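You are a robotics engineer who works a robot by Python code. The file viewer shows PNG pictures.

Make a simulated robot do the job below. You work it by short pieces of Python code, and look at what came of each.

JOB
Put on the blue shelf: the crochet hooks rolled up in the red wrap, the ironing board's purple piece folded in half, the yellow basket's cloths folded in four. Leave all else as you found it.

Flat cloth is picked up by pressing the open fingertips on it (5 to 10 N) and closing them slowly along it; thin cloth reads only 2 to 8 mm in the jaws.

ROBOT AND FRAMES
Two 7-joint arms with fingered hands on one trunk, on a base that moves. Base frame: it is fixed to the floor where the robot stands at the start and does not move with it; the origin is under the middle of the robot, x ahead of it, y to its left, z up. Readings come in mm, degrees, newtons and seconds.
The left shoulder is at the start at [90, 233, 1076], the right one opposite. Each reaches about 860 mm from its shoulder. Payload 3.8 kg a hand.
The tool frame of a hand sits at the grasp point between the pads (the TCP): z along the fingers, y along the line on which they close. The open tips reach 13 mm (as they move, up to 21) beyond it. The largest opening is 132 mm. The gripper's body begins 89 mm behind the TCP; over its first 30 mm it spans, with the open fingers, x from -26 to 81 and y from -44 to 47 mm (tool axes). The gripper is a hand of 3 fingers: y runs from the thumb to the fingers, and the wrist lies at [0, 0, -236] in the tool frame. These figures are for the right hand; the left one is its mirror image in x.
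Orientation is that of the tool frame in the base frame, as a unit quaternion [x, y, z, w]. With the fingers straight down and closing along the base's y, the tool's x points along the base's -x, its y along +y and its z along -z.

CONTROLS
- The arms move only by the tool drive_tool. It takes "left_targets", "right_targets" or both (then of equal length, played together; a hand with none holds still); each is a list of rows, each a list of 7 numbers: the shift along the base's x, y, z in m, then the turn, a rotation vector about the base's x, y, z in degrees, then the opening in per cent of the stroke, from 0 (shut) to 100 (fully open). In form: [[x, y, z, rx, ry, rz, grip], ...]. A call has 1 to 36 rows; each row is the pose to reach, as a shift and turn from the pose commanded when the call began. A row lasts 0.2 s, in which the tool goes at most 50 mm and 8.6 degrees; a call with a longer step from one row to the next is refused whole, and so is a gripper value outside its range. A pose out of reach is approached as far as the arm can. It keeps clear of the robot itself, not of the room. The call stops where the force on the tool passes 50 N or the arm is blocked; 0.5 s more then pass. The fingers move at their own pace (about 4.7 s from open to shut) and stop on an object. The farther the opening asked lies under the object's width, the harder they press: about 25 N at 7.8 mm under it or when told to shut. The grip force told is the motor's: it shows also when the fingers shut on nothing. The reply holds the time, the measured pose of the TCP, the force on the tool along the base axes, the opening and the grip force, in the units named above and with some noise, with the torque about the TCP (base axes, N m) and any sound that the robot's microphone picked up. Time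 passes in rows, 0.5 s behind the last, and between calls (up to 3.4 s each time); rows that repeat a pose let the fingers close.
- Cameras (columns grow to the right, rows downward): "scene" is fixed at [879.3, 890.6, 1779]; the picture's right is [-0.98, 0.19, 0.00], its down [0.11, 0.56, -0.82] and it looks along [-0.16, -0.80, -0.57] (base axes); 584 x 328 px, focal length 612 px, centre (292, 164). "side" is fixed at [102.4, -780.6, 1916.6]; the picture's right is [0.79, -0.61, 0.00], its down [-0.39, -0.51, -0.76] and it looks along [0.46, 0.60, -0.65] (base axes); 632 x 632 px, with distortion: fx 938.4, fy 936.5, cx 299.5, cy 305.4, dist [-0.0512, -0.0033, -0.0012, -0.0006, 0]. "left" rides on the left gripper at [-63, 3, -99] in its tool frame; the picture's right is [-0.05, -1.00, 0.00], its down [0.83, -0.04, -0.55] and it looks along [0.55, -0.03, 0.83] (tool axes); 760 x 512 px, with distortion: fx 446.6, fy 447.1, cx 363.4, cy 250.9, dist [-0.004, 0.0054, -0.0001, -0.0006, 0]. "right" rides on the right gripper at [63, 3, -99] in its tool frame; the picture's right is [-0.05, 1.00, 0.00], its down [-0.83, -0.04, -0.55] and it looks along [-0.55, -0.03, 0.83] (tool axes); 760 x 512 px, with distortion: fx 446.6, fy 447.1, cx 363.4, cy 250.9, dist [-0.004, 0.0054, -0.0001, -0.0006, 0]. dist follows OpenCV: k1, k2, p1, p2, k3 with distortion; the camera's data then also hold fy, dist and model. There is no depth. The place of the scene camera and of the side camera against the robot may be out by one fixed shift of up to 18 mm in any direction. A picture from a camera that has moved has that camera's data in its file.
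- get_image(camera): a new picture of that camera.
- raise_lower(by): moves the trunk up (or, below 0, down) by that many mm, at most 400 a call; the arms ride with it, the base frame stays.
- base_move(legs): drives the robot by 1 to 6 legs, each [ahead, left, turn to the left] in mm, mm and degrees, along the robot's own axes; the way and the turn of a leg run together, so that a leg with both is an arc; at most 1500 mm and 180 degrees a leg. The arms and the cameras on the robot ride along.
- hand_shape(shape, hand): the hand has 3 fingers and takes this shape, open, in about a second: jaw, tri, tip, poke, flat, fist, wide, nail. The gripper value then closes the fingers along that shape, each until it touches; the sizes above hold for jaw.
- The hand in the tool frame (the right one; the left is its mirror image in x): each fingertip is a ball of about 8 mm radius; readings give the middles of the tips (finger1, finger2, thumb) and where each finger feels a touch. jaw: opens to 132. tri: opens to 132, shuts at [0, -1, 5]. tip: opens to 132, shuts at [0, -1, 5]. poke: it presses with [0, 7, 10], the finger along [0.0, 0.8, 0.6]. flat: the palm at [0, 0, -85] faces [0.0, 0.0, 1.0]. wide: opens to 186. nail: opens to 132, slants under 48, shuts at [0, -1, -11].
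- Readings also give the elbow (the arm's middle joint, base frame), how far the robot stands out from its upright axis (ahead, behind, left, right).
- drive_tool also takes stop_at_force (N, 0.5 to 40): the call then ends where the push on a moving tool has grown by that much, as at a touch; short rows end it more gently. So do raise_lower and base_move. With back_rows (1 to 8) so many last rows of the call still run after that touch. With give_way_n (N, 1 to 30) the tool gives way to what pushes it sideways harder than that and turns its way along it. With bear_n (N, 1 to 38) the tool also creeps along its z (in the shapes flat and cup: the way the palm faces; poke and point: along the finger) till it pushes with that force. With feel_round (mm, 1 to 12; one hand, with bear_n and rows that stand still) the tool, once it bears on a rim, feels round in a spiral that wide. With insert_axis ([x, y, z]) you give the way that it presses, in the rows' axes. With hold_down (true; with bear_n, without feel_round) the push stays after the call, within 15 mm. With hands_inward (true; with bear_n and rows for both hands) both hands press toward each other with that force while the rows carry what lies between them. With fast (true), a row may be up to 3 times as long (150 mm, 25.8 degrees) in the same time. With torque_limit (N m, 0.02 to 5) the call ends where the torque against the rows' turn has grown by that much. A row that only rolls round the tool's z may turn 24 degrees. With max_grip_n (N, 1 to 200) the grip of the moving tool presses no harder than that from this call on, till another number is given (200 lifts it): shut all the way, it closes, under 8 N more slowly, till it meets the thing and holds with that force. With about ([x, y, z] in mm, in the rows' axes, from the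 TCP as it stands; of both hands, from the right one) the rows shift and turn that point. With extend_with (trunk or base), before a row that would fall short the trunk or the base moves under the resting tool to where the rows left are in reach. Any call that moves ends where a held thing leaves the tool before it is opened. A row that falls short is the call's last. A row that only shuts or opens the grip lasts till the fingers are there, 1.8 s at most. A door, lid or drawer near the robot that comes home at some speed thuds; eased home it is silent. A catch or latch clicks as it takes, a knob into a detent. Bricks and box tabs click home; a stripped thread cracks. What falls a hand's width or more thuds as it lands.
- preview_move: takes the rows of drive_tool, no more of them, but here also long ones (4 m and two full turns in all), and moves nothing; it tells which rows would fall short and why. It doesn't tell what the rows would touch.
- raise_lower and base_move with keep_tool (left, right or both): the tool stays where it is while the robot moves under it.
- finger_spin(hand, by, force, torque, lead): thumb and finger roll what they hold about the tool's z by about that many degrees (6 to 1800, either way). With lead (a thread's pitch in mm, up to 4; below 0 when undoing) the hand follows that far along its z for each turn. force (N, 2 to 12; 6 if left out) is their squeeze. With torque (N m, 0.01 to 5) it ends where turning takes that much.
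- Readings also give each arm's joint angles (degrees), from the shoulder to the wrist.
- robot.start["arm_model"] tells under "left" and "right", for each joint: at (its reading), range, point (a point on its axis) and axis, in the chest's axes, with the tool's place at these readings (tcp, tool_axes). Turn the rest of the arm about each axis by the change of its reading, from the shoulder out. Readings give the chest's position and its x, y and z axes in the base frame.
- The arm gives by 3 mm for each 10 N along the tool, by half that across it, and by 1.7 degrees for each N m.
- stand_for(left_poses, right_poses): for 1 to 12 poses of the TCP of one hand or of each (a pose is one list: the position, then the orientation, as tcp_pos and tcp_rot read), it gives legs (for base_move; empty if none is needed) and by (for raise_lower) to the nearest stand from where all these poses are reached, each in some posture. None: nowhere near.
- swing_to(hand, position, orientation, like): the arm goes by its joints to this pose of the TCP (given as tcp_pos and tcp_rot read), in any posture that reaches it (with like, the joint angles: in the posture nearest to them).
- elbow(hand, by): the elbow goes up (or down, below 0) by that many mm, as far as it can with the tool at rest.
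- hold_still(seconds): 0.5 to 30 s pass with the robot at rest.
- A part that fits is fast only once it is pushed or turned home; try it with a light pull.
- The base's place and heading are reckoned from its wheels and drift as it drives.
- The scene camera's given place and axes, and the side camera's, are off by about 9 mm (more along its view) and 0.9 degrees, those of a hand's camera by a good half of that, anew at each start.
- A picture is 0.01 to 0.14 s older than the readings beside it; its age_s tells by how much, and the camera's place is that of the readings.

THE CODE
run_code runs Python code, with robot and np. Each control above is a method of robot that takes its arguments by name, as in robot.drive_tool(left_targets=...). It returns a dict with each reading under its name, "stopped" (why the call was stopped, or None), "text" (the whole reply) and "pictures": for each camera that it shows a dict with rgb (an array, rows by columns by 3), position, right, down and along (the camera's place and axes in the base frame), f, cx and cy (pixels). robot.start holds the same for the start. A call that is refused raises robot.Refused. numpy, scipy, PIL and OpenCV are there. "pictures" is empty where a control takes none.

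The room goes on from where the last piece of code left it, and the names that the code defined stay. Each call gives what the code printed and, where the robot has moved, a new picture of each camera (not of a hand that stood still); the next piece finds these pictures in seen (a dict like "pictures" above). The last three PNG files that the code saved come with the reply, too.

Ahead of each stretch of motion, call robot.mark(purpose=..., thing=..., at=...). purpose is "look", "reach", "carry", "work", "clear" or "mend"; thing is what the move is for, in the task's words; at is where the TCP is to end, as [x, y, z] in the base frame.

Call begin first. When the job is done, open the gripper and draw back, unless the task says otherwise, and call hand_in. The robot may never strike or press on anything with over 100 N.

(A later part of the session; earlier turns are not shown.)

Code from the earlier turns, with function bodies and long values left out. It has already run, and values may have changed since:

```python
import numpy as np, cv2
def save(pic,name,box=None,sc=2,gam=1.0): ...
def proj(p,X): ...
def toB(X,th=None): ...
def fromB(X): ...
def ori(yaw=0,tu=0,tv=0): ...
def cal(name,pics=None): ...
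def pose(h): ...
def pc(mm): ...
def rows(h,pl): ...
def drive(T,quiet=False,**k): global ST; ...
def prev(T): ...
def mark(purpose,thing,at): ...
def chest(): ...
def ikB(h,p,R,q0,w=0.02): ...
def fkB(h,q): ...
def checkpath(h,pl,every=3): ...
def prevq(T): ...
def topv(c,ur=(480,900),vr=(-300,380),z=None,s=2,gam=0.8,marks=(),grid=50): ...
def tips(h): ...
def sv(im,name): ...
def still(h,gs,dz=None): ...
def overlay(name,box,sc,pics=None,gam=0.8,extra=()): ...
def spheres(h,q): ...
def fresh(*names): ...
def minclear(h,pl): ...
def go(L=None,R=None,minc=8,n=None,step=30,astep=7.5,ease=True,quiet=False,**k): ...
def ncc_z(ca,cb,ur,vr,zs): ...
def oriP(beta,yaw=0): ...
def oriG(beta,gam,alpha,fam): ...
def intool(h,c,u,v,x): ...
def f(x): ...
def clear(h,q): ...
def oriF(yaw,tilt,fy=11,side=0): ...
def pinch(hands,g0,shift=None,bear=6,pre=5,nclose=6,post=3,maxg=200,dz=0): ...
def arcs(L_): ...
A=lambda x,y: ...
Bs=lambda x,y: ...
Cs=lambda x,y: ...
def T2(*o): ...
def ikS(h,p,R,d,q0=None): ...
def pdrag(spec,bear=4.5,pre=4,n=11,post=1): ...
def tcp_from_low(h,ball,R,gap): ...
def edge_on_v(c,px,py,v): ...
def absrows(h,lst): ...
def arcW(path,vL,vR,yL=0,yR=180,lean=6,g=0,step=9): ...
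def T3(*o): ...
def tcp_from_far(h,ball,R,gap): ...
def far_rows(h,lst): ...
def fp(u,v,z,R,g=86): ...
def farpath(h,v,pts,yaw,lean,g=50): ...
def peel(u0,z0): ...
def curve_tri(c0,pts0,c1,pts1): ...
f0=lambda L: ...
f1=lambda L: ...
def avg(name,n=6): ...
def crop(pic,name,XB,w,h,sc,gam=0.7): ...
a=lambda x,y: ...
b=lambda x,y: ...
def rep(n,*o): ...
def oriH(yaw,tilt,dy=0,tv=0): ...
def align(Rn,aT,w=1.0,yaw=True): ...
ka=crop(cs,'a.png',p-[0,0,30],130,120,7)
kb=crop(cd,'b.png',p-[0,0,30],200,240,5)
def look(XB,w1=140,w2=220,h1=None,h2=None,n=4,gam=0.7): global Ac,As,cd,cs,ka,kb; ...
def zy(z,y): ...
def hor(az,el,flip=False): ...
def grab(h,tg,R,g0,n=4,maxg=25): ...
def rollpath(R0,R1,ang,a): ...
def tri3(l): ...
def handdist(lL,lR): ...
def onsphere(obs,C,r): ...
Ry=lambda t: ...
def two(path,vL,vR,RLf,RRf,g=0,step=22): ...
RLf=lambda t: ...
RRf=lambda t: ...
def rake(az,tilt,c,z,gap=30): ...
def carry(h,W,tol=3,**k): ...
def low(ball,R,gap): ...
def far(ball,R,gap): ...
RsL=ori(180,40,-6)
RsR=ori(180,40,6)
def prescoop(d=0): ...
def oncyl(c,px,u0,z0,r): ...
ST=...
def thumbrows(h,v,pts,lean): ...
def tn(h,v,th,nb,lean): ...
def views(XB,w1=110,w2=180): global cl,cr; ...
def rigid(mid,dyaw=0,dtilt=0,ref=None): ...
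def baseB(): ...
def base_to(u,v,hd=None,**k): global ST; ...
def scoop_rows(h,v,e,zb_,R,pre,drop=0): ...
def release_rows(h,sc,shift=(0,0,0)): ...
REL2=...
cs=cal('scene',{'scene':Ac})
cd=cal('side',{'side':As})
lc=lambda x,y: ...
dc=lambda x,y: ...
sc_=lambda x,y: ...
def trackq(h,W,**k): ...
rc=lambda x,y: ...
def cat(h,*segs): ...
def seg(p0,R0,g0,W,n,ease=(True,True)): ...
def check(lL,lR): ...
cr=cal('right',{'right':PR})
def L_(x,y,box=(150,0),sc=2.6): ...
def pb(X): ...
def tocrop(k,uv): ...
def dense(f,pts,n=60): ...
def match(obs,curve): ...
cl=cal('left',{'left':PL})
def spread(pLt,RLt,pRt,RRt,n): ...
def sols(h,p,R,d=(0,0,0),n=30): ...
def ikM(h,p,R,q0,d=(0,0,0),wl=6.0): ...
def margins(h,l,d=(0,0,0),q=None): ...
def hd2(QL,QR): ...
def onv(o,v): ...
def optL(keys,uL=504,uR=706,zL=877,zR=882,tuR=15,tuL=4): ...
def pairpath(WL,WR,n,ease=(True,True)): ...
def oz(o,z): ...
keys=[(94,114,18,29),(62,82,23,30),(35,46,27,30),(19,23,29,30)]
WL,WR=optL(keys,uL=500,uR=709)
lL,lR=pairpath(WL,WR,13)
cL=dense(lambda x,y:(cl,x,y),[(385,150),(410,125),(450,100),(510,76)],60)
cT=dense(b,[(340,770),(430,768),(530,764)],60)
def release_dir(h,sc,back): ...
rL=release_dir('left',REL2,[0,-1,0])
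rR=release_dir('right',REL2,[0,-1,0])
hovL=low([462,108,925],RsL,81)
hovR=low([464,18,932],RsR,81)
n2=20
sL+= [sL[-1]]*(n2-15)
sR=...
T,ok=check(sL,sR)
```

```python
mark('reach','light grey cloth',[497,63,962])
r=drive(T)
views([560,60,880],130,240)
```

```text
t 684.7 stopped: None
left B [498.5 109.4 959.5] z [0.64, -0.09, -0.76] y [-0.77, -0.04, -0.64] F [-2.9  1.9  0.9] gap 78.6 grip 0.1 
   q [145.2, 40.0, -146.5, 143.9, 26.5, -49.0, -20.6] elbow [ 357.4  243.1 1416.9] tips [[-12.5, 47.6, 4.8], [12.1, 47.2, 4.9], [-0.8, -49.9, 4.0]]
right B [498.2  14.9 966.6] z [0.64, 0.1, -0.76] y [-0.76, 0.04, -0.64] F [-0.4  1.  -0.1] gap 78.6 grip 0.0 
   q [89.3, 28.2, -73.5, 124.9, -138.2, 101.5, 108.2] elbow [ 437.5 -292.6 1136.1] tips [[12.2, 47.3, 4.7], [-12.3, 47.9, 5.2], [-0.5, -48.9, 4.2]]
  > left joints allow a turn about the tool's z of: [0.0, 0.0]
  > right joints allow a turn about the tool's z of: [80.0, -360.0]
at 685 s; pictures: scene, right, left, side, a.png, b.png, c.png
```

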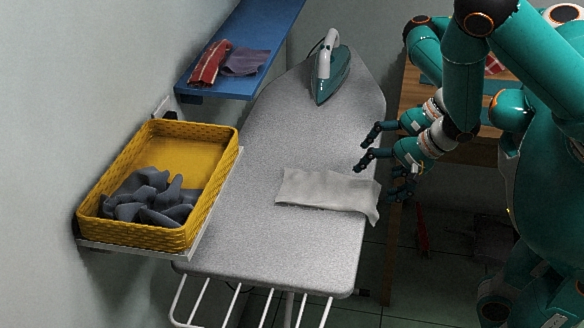

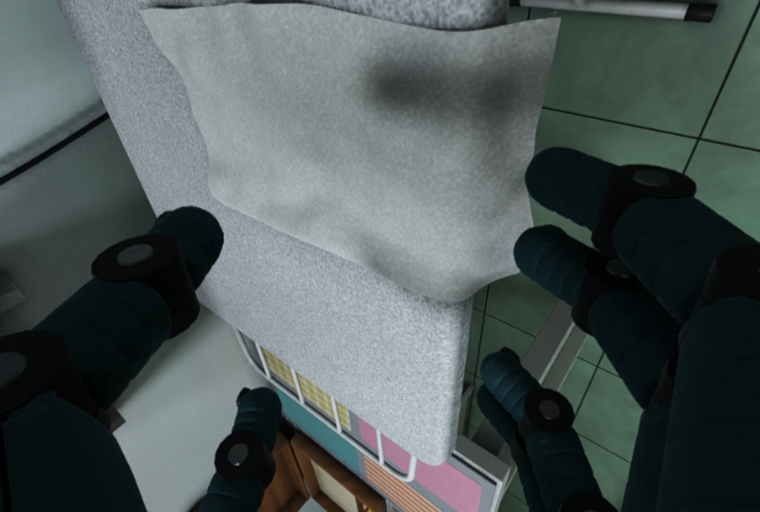

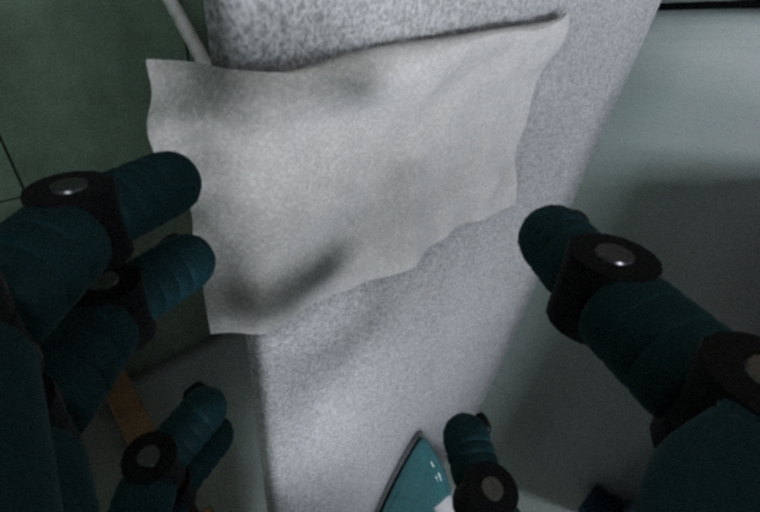

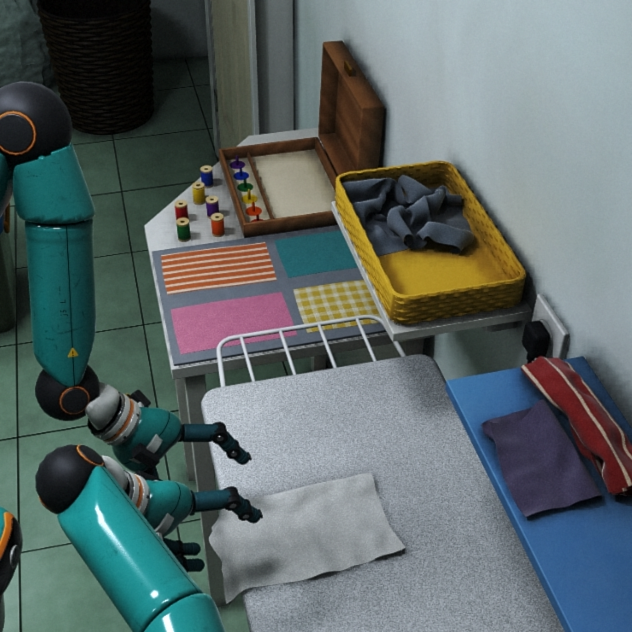

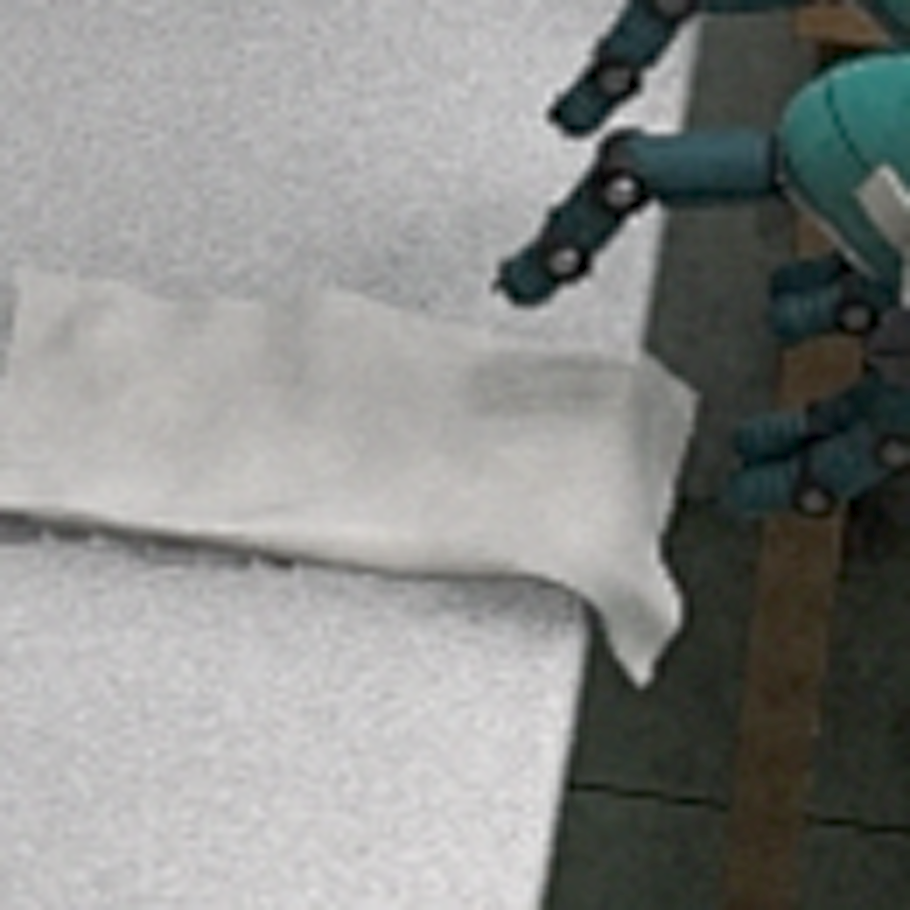

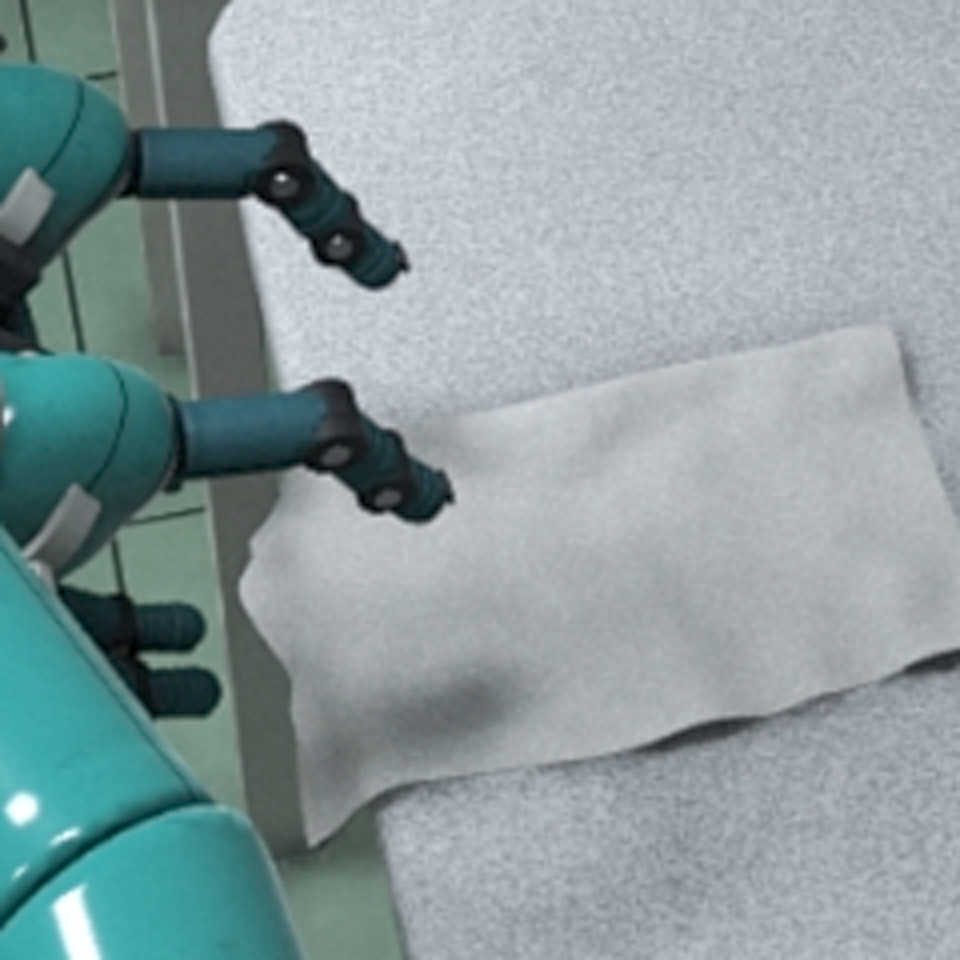

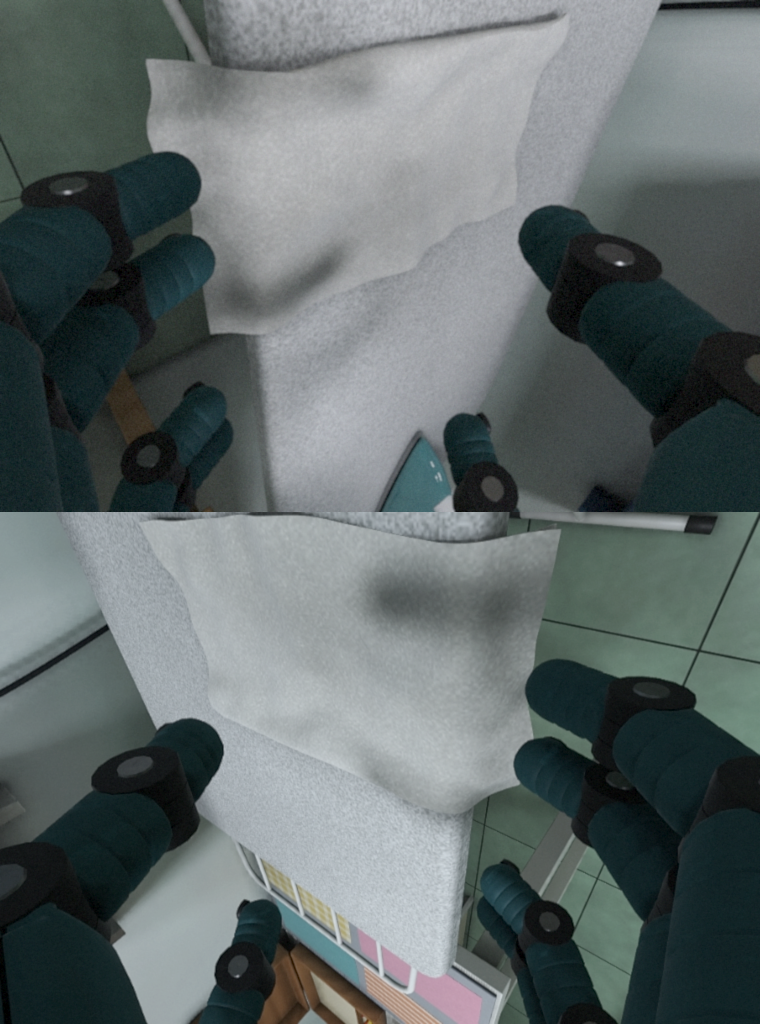

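```python
print('near right corner',T3((cl,210,333),(cr,560,17)),T3((cl,210,333),a(698,395)),T3((cr,560,17),b(310,847)))
print('near left corner',T3((cl,147,59),a(643,688)),T3((cl,147,59),b(250,548)))
cR=dense(lambda x,y:(cr,x,y),[(560,17),(553,60),(541,110),(536,150),(528,185),(533,228)],80)
cS=dense(b,[(310,847),(300,770),(290,680),(262,635),(240,590),(252,548)],100)
print('end edge left x side');match([(cl,207,305),(cl,196,225),(cl,190,200),(cl,156,150),(cl,148,125),(cl,151,90)],cS)
print('end edge right x side');match([(cr,553,60),(cr,541,110),(cr,536,148),(cr,530,205),(cr,533,226)],cS)
print('board edge L',[oz((cl,*p),873).tolist() for p in((206,10),(211,58),(249,340),(258,420),(268,505))])
print('board edge R',[oz((cr,*p),880).tolist() for p in((508,5),(472,305),(463,380),(455,440))])
print('side',[oz(b(*p),880).tolist() for p in((378,815),(410,950),(270,350),(235,170))])
print('sides L',[oz((cl,*p),880).tolist() for p in((280,72),(400,43),(565,16),(515,205),(420,265),(290,322))])
print('sides R',[oz((cr,*p),886).tolist() for p in((440,30),(300,5),(142,10),(212,195),(350,258),(440,298))])
```

```text
near right corner (array([488.8, -12.8, 863.2]), [4.5, 4.5]) (array([486.5, -19.4, 857.9]), [1.5, 1.5]) (array([488.7, -16.1, 876.8]), [0.3, 0.3])
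near left corner (array([488.5, 123.6, 846.6]), [1.9, 1.9]) (array([489.2, 123.7, 843.9]), [1.8, 1.8])
end edge left x side
(array([489.3,  -1.3, 852.7]), 0.7, 0)
(array([493.3,  45.4, 845.1]), 0.0, 35)
(array([494.3,  56.5, 839.6]), 0.1, 41)
(array([495.3,  64.3, 797.9]), 0.1, 25)
(array([496.2,  75.3, 790.9]), 0.0, 30)
(array([497.9,  96.9, 802.8]), 0.1, 53)
end edge right x side
(array([489.5,  -2.1, 874.2]), 0.1, 11)
(array([490.5,  15.5, 875.3]), 0.2, 27)
(array([492.1,  34.1, 868.8]), 0.2, 39)
(array([490.7,  61.7, 867.4]), 0.2, 61)
(array([487.5,  71.6, 868.2]), 0.1, 70)
board edge L [[500.2, 145.0, 873.0], [499.8, 130.2, 873.0], [501.0, -19.2, 873.0], [500.5, -101.3, 873.0], [499.9, -237.1, 873.0]]
board edge R [[505.3, -19.1, 880.0], [507.5, 125.4, 880.0], [508.6, 196.0, 880.0], [510.4, 276.0, 880.0]]
side [[510.9, -12.0, 880.0], [511.5, -60.4, 880.0], [509.3, 179.1, 880.0], [510.9, 265.2, 880.0]]
sides L [[522.5, 124.5, 880.0], [582.9, 128.6, 880.0], [718.9, 130.3, 880.0], [739.2, -11.3, 880.0], [630.3, -22.9, 880.0], [523.3, -12.6, 880.0]]
sides R [[527.3, -11.0, 886.0], [598.2, -14.9, 886.0], [742.1, -3.8, 886.0], [738.1, 131.1, 886.0], [589.4, 127.1, 886.0], [523.8, 124.5, 886.0]]
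at 685 s; pictures: none, as the robot has not moved
```

```python
print('left thumb',T3(b(376,260),a(528,277)),tips('left')[2].round(1))
print('right thumb',T3(b(420,494),a(583,105)),tips('right')[2].round(1))
print('right fingers',T3(b(192,692),a(797,283)),T3(b(178,628),a(797,308)),tips('right')[:2].round(1).tolist())
print('left fingers scene',[((proj(cs,fromB(t))[0]-ka[:2])*ka[2]).round().tolist() for t in tips('left')])
print('right tips side',[((proj(cd,fromB(t))[0]-kb[:2])*kb[2]).round().tolist() for t in tips('right')],'left',[((proj(cd,fromB(t))[0]-kb[:2])*kb[2]).round().tolist() for t in tips('left')])
print('near right corner fixed',T3(b(310,847),a(698,395)),'near left fixed',T3(b(250,548),a(643,688)),'bulge',T3(b(240,590),a(683,615)))
print('scene edge',[oz(a(*p),878).tolist() for p in((590,605),(545,900),(645,345),(695,30))])
print('right thumb from left cam',T3((cl,467,437),b(420,494)),'left thumb from right cam',T3((cr,260,410),b(376,260)))
print(toB(cl['position']),toB(cr['position']))
```

```text
left thumb (array([538. , 111.9, 996.1]), [0.6, 0.6]) [539.4 111.7 988.2]
right thumb (array([532.9,  17.2, 998.5]), [1.1, 1.1]) [538.3  14.1 994.9]
right fingers (array([458.5,   9.5, 932.8]), [1.0, 1.0]) (array([457.6,  30.2, 937.6]), [1.2, 1.2]) [[465.5, 5.0, 931.4], [464.5, 29.4, 933.1]]
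left fingers scene [[742.0, 505.0], [751.0, 452.0], [521.0, 296.0]]
right tips side [[214.0, 704.0], [198.0, 635.0], [437.0, 507.0]] left [[160.0, 426.0], [169.0, 480.0], [379.0, 277.0]]
near right corner fixed (array([487.9, -10.1, 866.8]), [1.2, 1.2]) near left fixed (array([490.5, 122.4, 846.6]), [0.3, 0.3]) bulge (array([482.3,  97.4, 858.4]), [1.7, 1.7])
scene edge [[509.4, 122.1, 878.0], [507.0, 258.0, 878.0], [506.8, -19.8, 878.0], [509.1, -225.1, 878.0]]
right thumb from left cam (array([533.2,  19.8, 993.6]), [1.6, 1.6]) left thumb from right cam (array([540.6, 109.8, 995.7]), [2.8, 2.8])
[ 434.6  179.5 1026.9] [ 436.   -55.4 1034.8]
at 685 s; pictures: none, as the robot has not moved
```

```python
SC2=[(-36,-52,95),(-24,-53,94),(-14.5,-51,91),(-11.5,-42,86),(-11.5,-32,81),(-11.5,-22,75.5),(-11.5,-12,70),(-12,-3,64.5),(-13.5,5,59),(-15,10,53.5),(-15,11,48),(-14.5,11,42.5),(-13,11.5,37),(-10,12,32),(-8,12.5,26.5),(-7.5,13,21),(-7.5,13,15.5),(-7.5,13,10),(-7.5,13,4.5),(-7.5,13,0),(-7.5,13,0)]
def scoop2(h,v,e,zb_,R,up=0,npre=5):
    p0,R0=pose(h);g0=ST[h+'_finger_gap'];b0=p0+R0.apply([0,g0/2+8.5,4.5])
    b1=np.array([e-46,v,zb_-44+up]);out=[]
    vv=np.ones(npre);vv[0]=.5;aa=np.cumsum(vv)/vv.sum()
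    for a_ in aa:
        g=g0+(95-g0)*min(1,a_*1.5);out.append((low(b0+(b1-b0)*a_,R,g),R,pc(g)))
    for i,(u,z,g) in enumerate(SC2):
        out.append((low([e+u,v,zb_+z+up*np.clip((6-i)/4,0,1)],R,max(g,2)),R,pc(g)))
    return out
sL=scoop2('left',106,510,876,RsL);sR=scoop2('right',16,514,881.5,RsR,up=7)
T,ok=check(sL,sR);print(margins('left',sL)[:2],np.round(margins('left',sL)[2])[[0,5,10,-1]])
print([(x[0]+x[1].apply([0,-(x[2]*1.32/2+8),4.5])).round().tolist() for x in sL[3:12]])
```

```text
left 26 step 21 turn 0.3 clear ((239, 'fing', 'bshelf', 11), 7.0)
right 26 step 20 turn 0.3 clear ((169, 'fore', 'iron', 4), 0.0)
hands 52 [ 131.   37. -144.  139.   20.  -57.  -19.] [  85.   27.  -80.  120. -146.   95.  108.]
every row is in reach
(2, np.float64(7.0)) [[ 142.   40. -145.  142.   27.  -50.  -23.]
 [ 106.   52. -123.  135.   22.  -67.  -46.]
 [ 111.   54. -122.  135.   27.  -63.  -49.]
 [ 112.   54. -123.  140.   27.  -67.  -46.]]
[[550.0, 110.0, 924.0], [549.0, 110.0, 904.0], [559.0, 110.0, 896.0], [571.0, 110.0, 894.0], [578.0, 110.0, 894.0], [577.0, 110.0, 900.0], [573.0, 109.0, 907.0], [569.0, 109.0, 913.0], [565.0, 109.0, 919.0]]
at 685 s; pictures: scene, side
```

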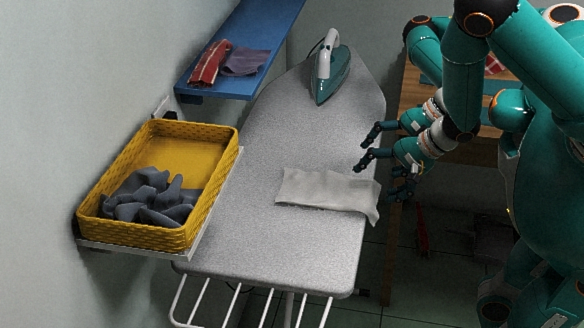

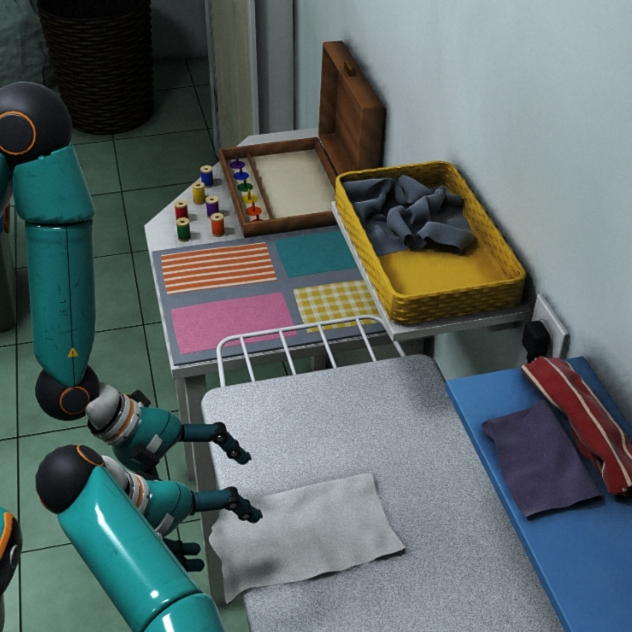

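```python
mark('reach','light grey cloth',[510,61,895])
sL[5]=(sL[5][0]+[-3,0,0],)+sL[5][1:];sR[5]=(sR[5][0]+[-3,0,0],)+sR[5][1:]
r=drive({'left_targets':absrows('left',sL[:6]),'right_targets':absrows('right',sR[:6])})
views([500,60,860],90,150)
```

```text
t 686.4 stopped: None
left B [509.2 109.4 863.8] z [0.65, -0.1, -0.75] y [-0.76, -0.03, -0.65] F [-3.1  2.   0.7] gap 91.1 grip 0.0 
   q [116.5, 43.7, -135.5, 136.0, 18.3, -63.8, -31.1] elbow [ 423.3  294.8 1285. ] tips [[-11.7, 54.8, 4.8], [12.4, 55.0, 5.8], [-0.6, -56.8, 4.7]]
right B [515.4  14.1 875.8] z [0.64, 0.1, -0.76] y [-0.77, 0.03, -0.64] F [-0.1  1.3 -0.2] gap 90.6 grip 0.1 
   q [83.0, 27.1, -84.2, 117.6, -149.4, 91.5, 109.5] elbow [ 428.  -298.1 1095.1] tips [[12.0, 55.1, 4.7], [-11.7, 54.7, 5.1], [0.3, -55.8, 4.5]]
  > left joints allow a turn about the tool's z of: [150.0, -340.0]
  > right joints allow a turn about the tool's z of: [80.0, -360.0]
at 686 s; pictures: scene, right, left, side, a.png, b.png, c.png
```

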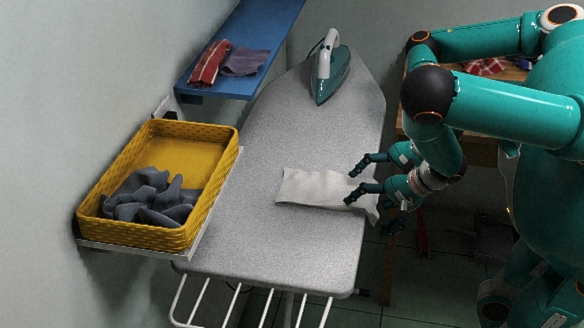

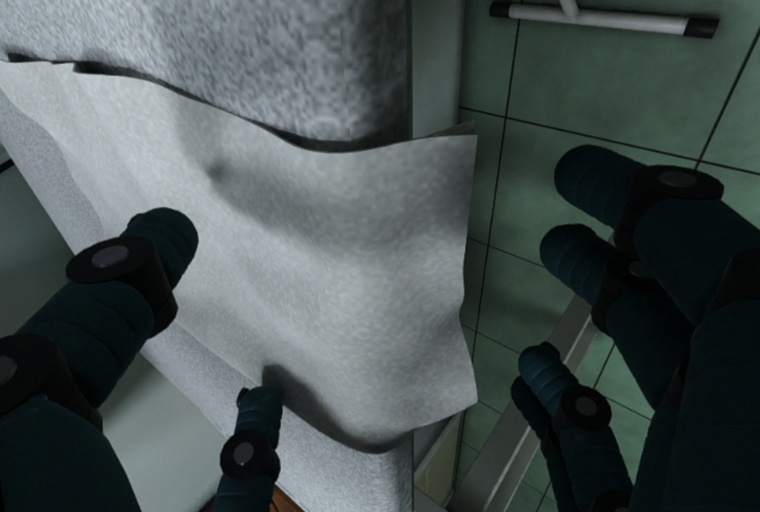

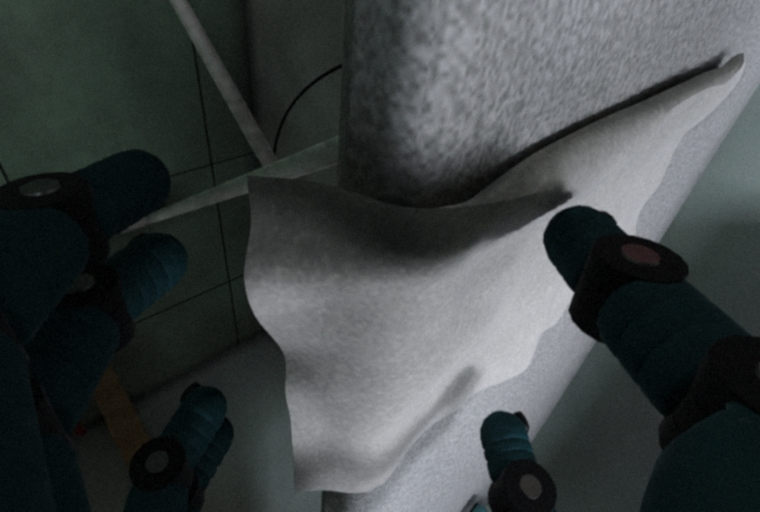

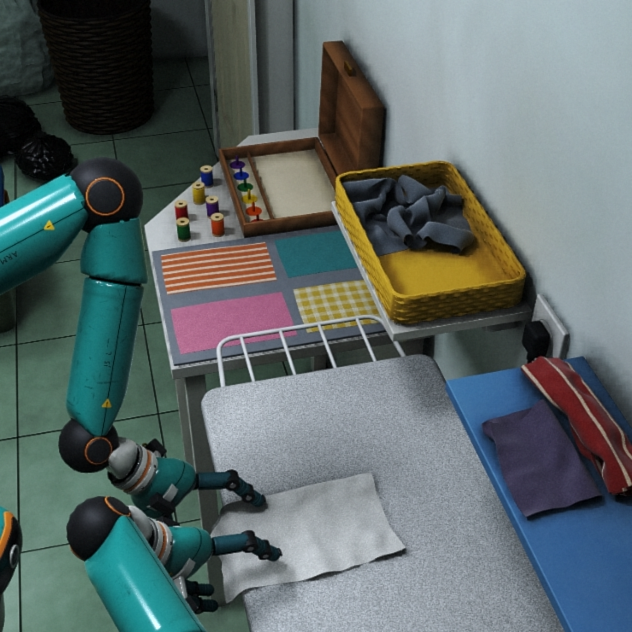

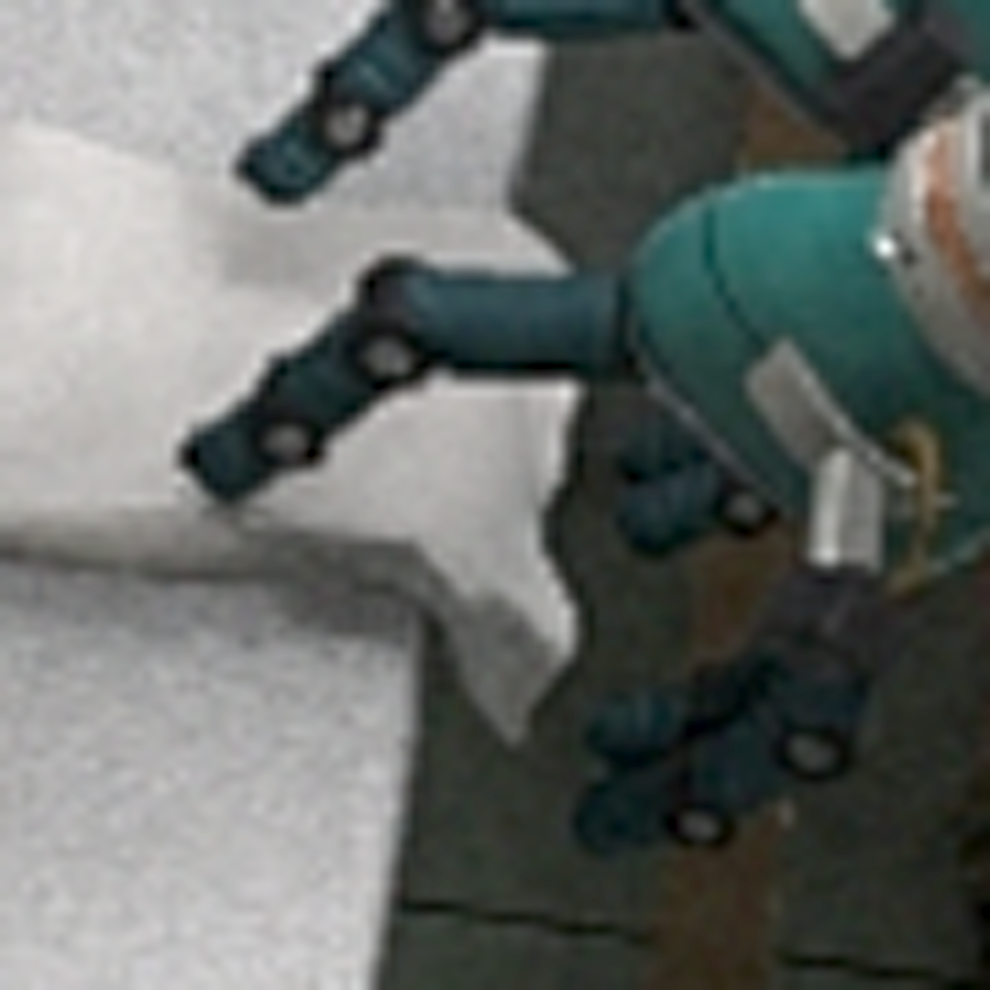

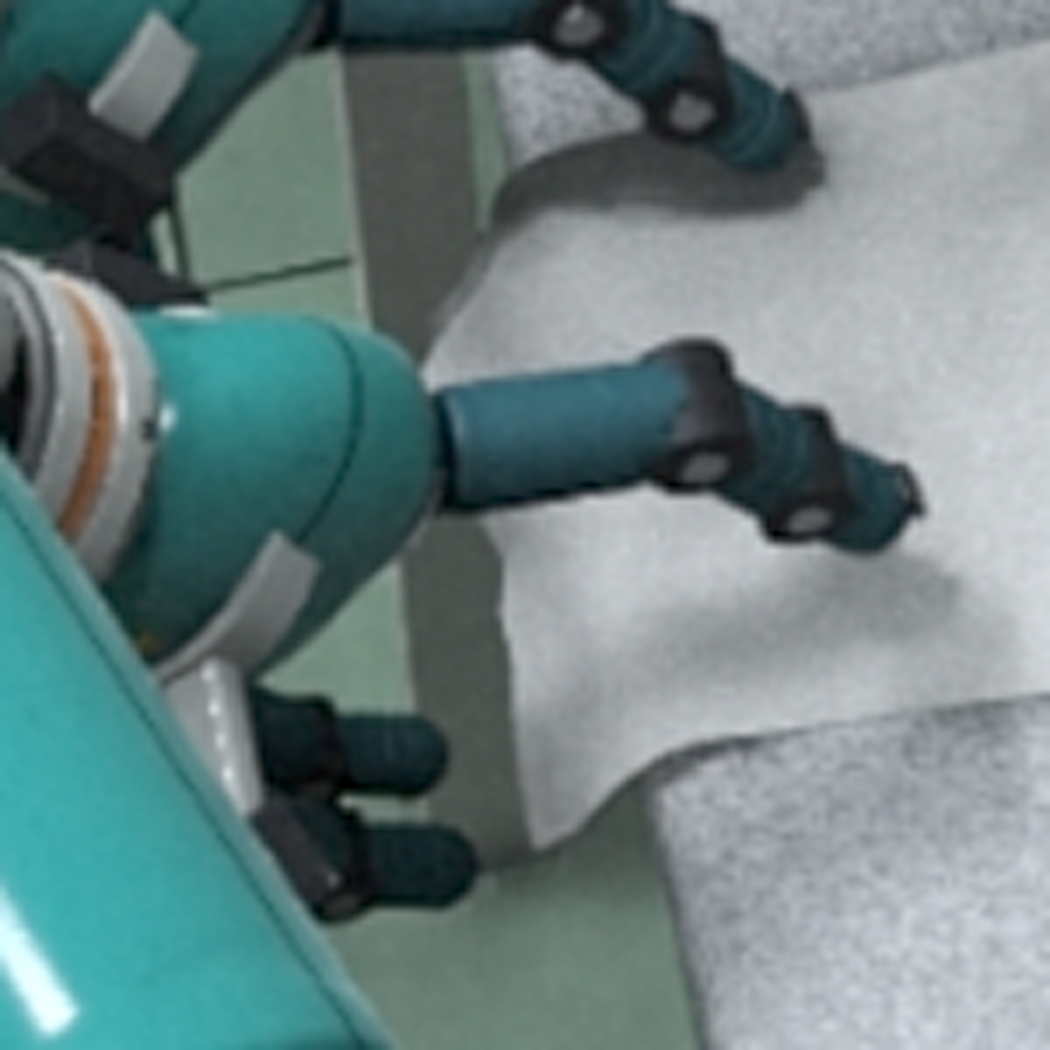

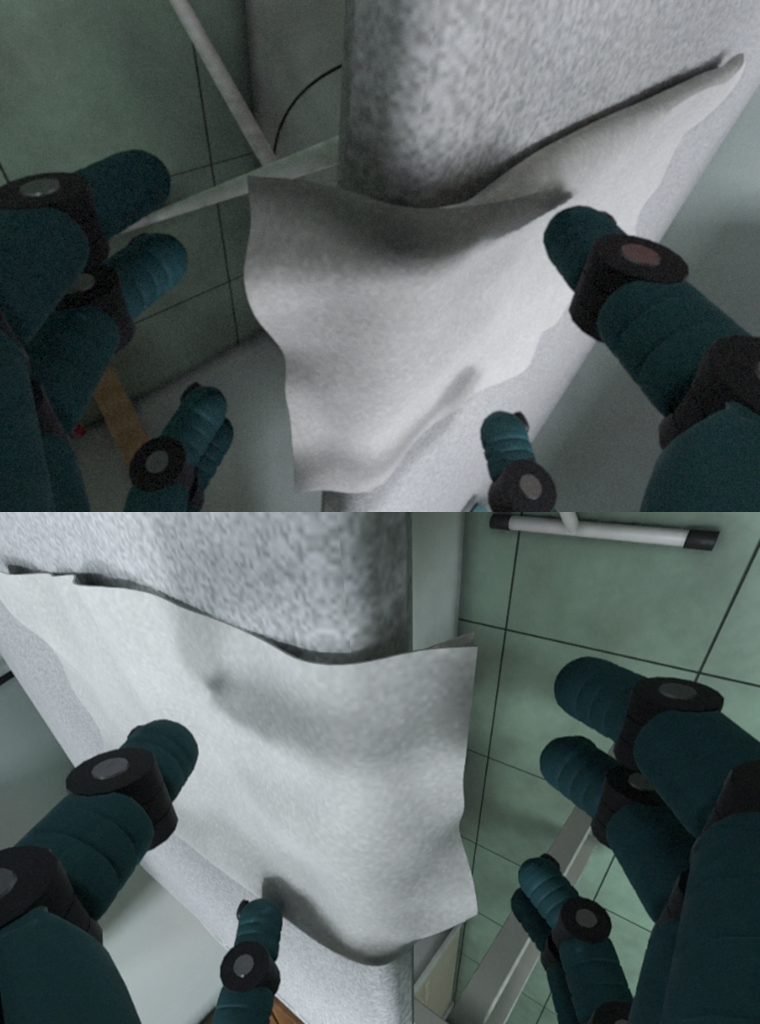

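```python
print([oz((cl,343,100),z).tolist() for z in(846,851,856)],[oz((cr,412,80),z).tolist() for z in(852,857,862)])
mark('reach','light grey cloth',[507,61,897])
r=drive({'left_targets':absrows('left',sL[6:]),'right_targets':absrows('right',sR[6:])},max_grip_n=25)
views([520,60,890],90,150)
```

```text
[[514.0, 138.3, 846.0], [509.9, 140.8, 851.0], [505.8, 143.3, 856.0]] [[517.1, -16.7, 852.0], [513.6, -18.9, 857.0], [510.2, -21.0, 862.0]]
t 690.8 stopped: None
left B [507.  106.2 898.5] z [0.64, -0.1, -0.76] y [-0.77, -0.03, -0.64] F [-2.9  1.6  0.9] gap 0.0 grip 0.0 
   q [117.9, 50.3, -128.6, 139.4, 26.2, -64.4, -40.3] elbow [ 408.8  324.8 1298. ] tips [[-12.4, 6.7, 6.4], [11.7, 5.7, 6.5], [-0.5, -7.0, 3.7]]
right B [511.3  15.4 904.3] z [0.64, 0.1, -0.76] y [-0.77, 0.03, -0.64] F [-0.4  1.2  0.2] gap 0.0 grip 13.1 
   q [85.2, 27.6, -80.8, 119.9, -145.3, 94.4, 108.7] elbow [ 432.  -297.4 1108.9] tips [[12.0, 7.2, 6.1], [-12.0, 7.2, 6.9], [0.5, -6.7, 6.1]]
  > left joints allow a turn about the tool's z of: [150.0, -340.0]
  > right joints allow a turn about the tool's z of: [90.0, -360.0]
at 691 s; pictures: scene, right, left, side, a.png, b.png, c.png
```

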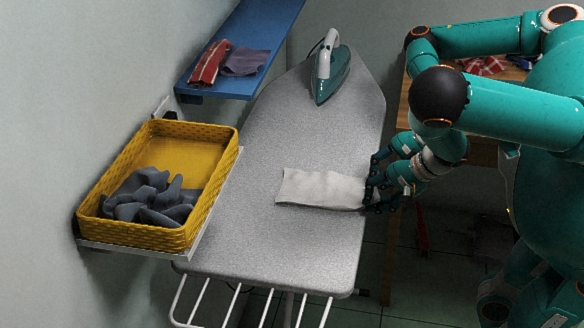

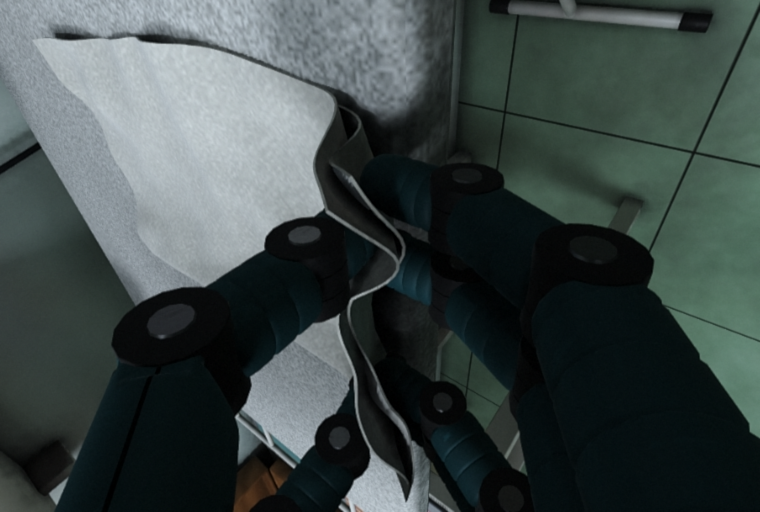

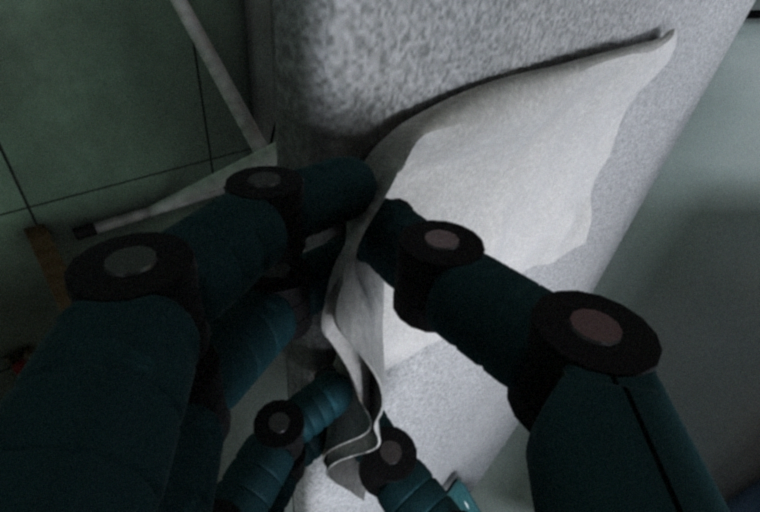

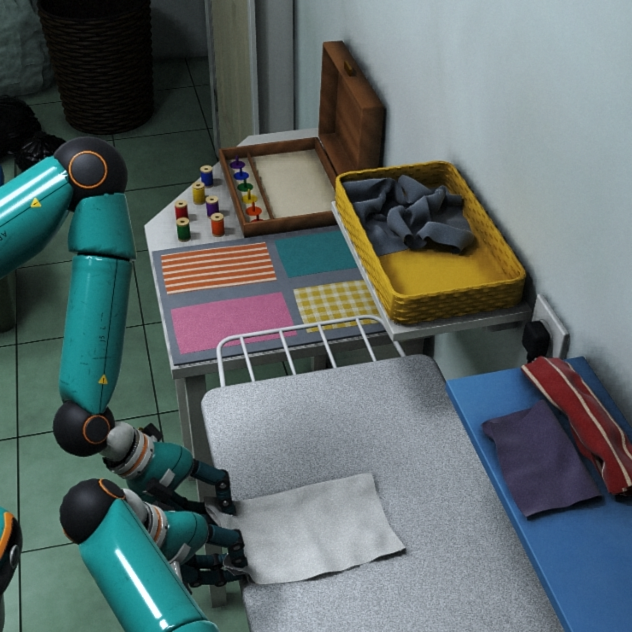

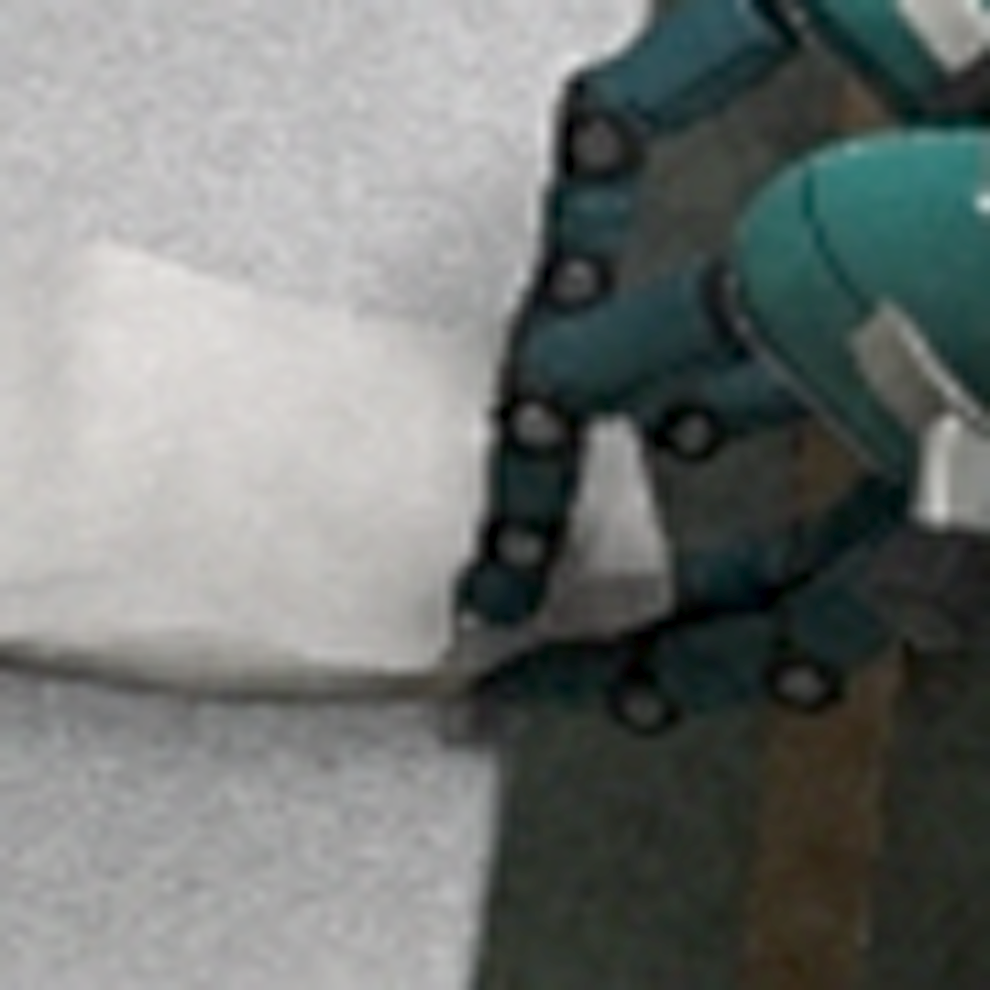

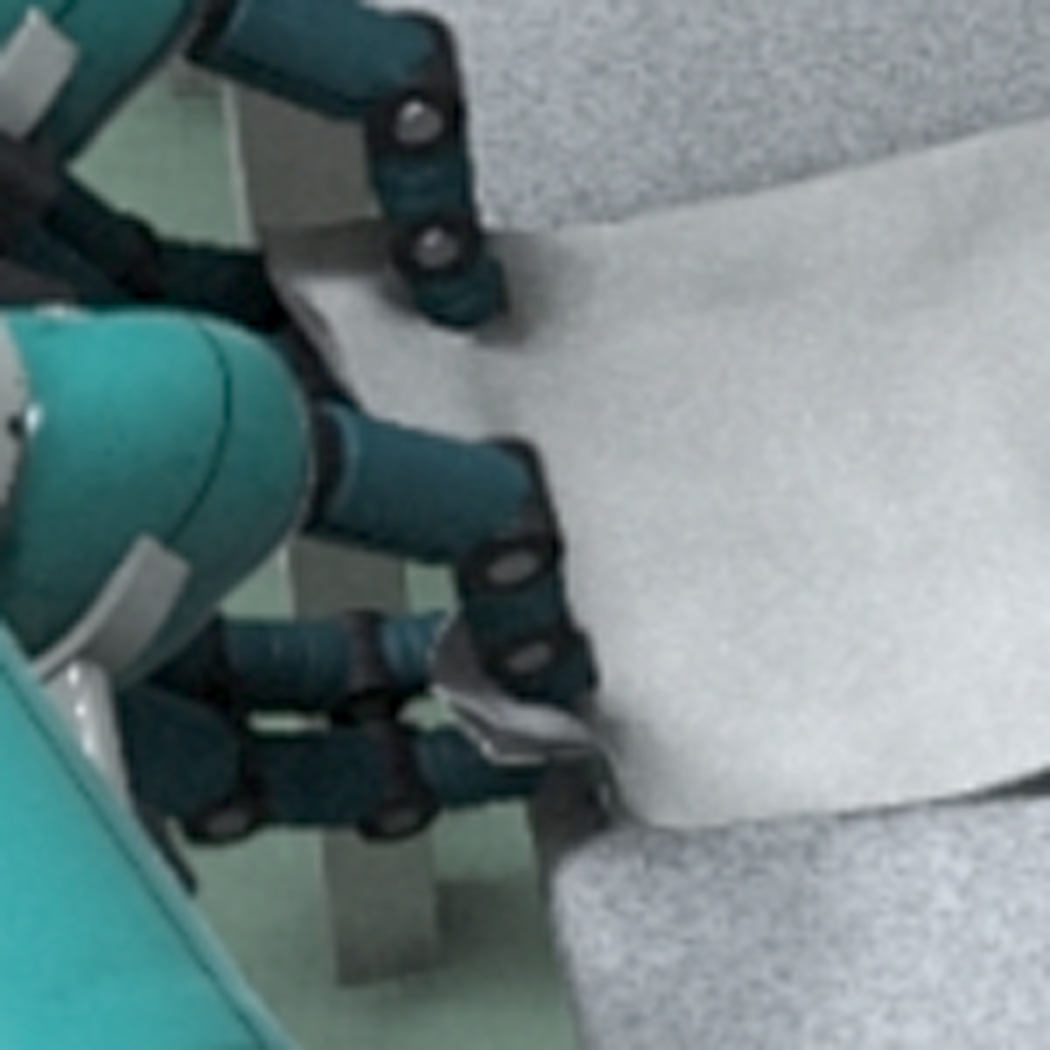

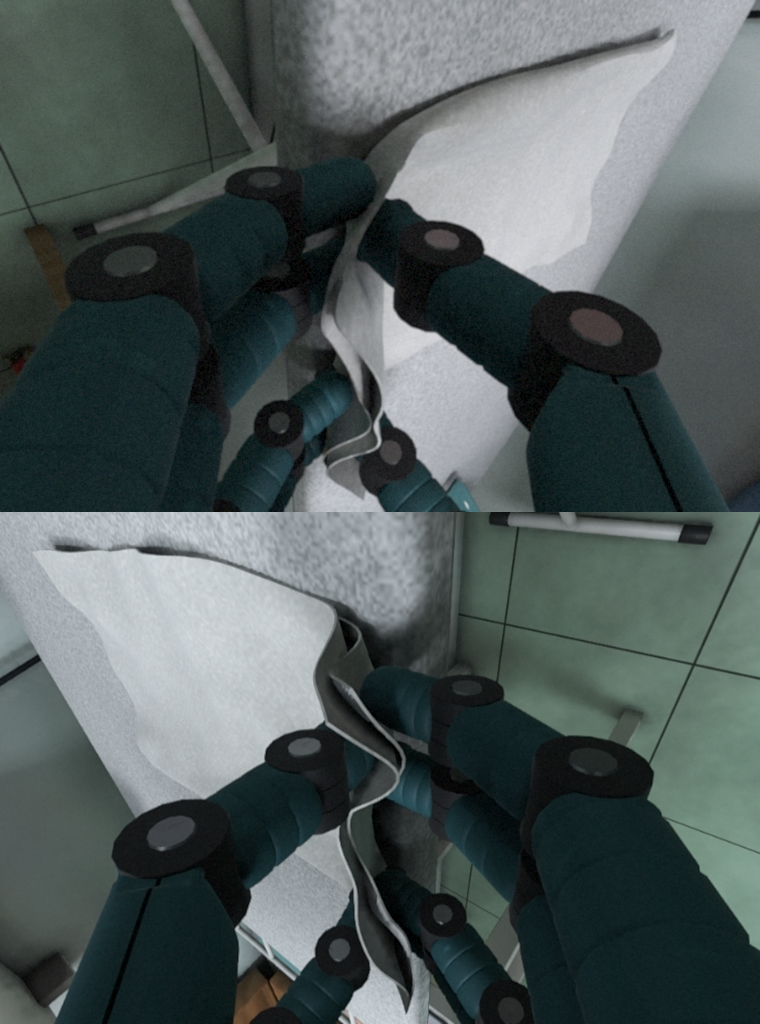

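```python
print([l for l in ST['text'].split('\n') if l.startswith('stands') or l.startswith('robot x')])
S=avg('scene',4);cs=cal('scene',{'scene':S});save(S,'a.png',box=(360,20,584,328),sc=4,gam=0.6)
print('leg foot',oz((cs,386,306),0))
for z in(700,740,780): print(z,oz((cs,397,126),z),oz((cs,408,39),z),oz((cs,500,135),z))
```

```text
['robot x, y, heading: [67.3, -49.8, -24.2]', 'stands out: [440.0, 280.0, 420.0, 340.0]']
leg foot [ 439.4 -415.     0. ]
700 [ 475.5 -560.8  700. ] [  482.2 -1261.3   700. ] [ 148.8 -573.6  700. ]
740 [ 474.4 -495.6  740. ] [  480.8 -1169.9   740. ] [ 159.9 -507.9  740. ]
780 [ 473.3 -430.4  780. ] [  479.5 -1078.5   780. ] [ 171.1 -442.3  780. ]
at 691 s; pictures: a.png
```

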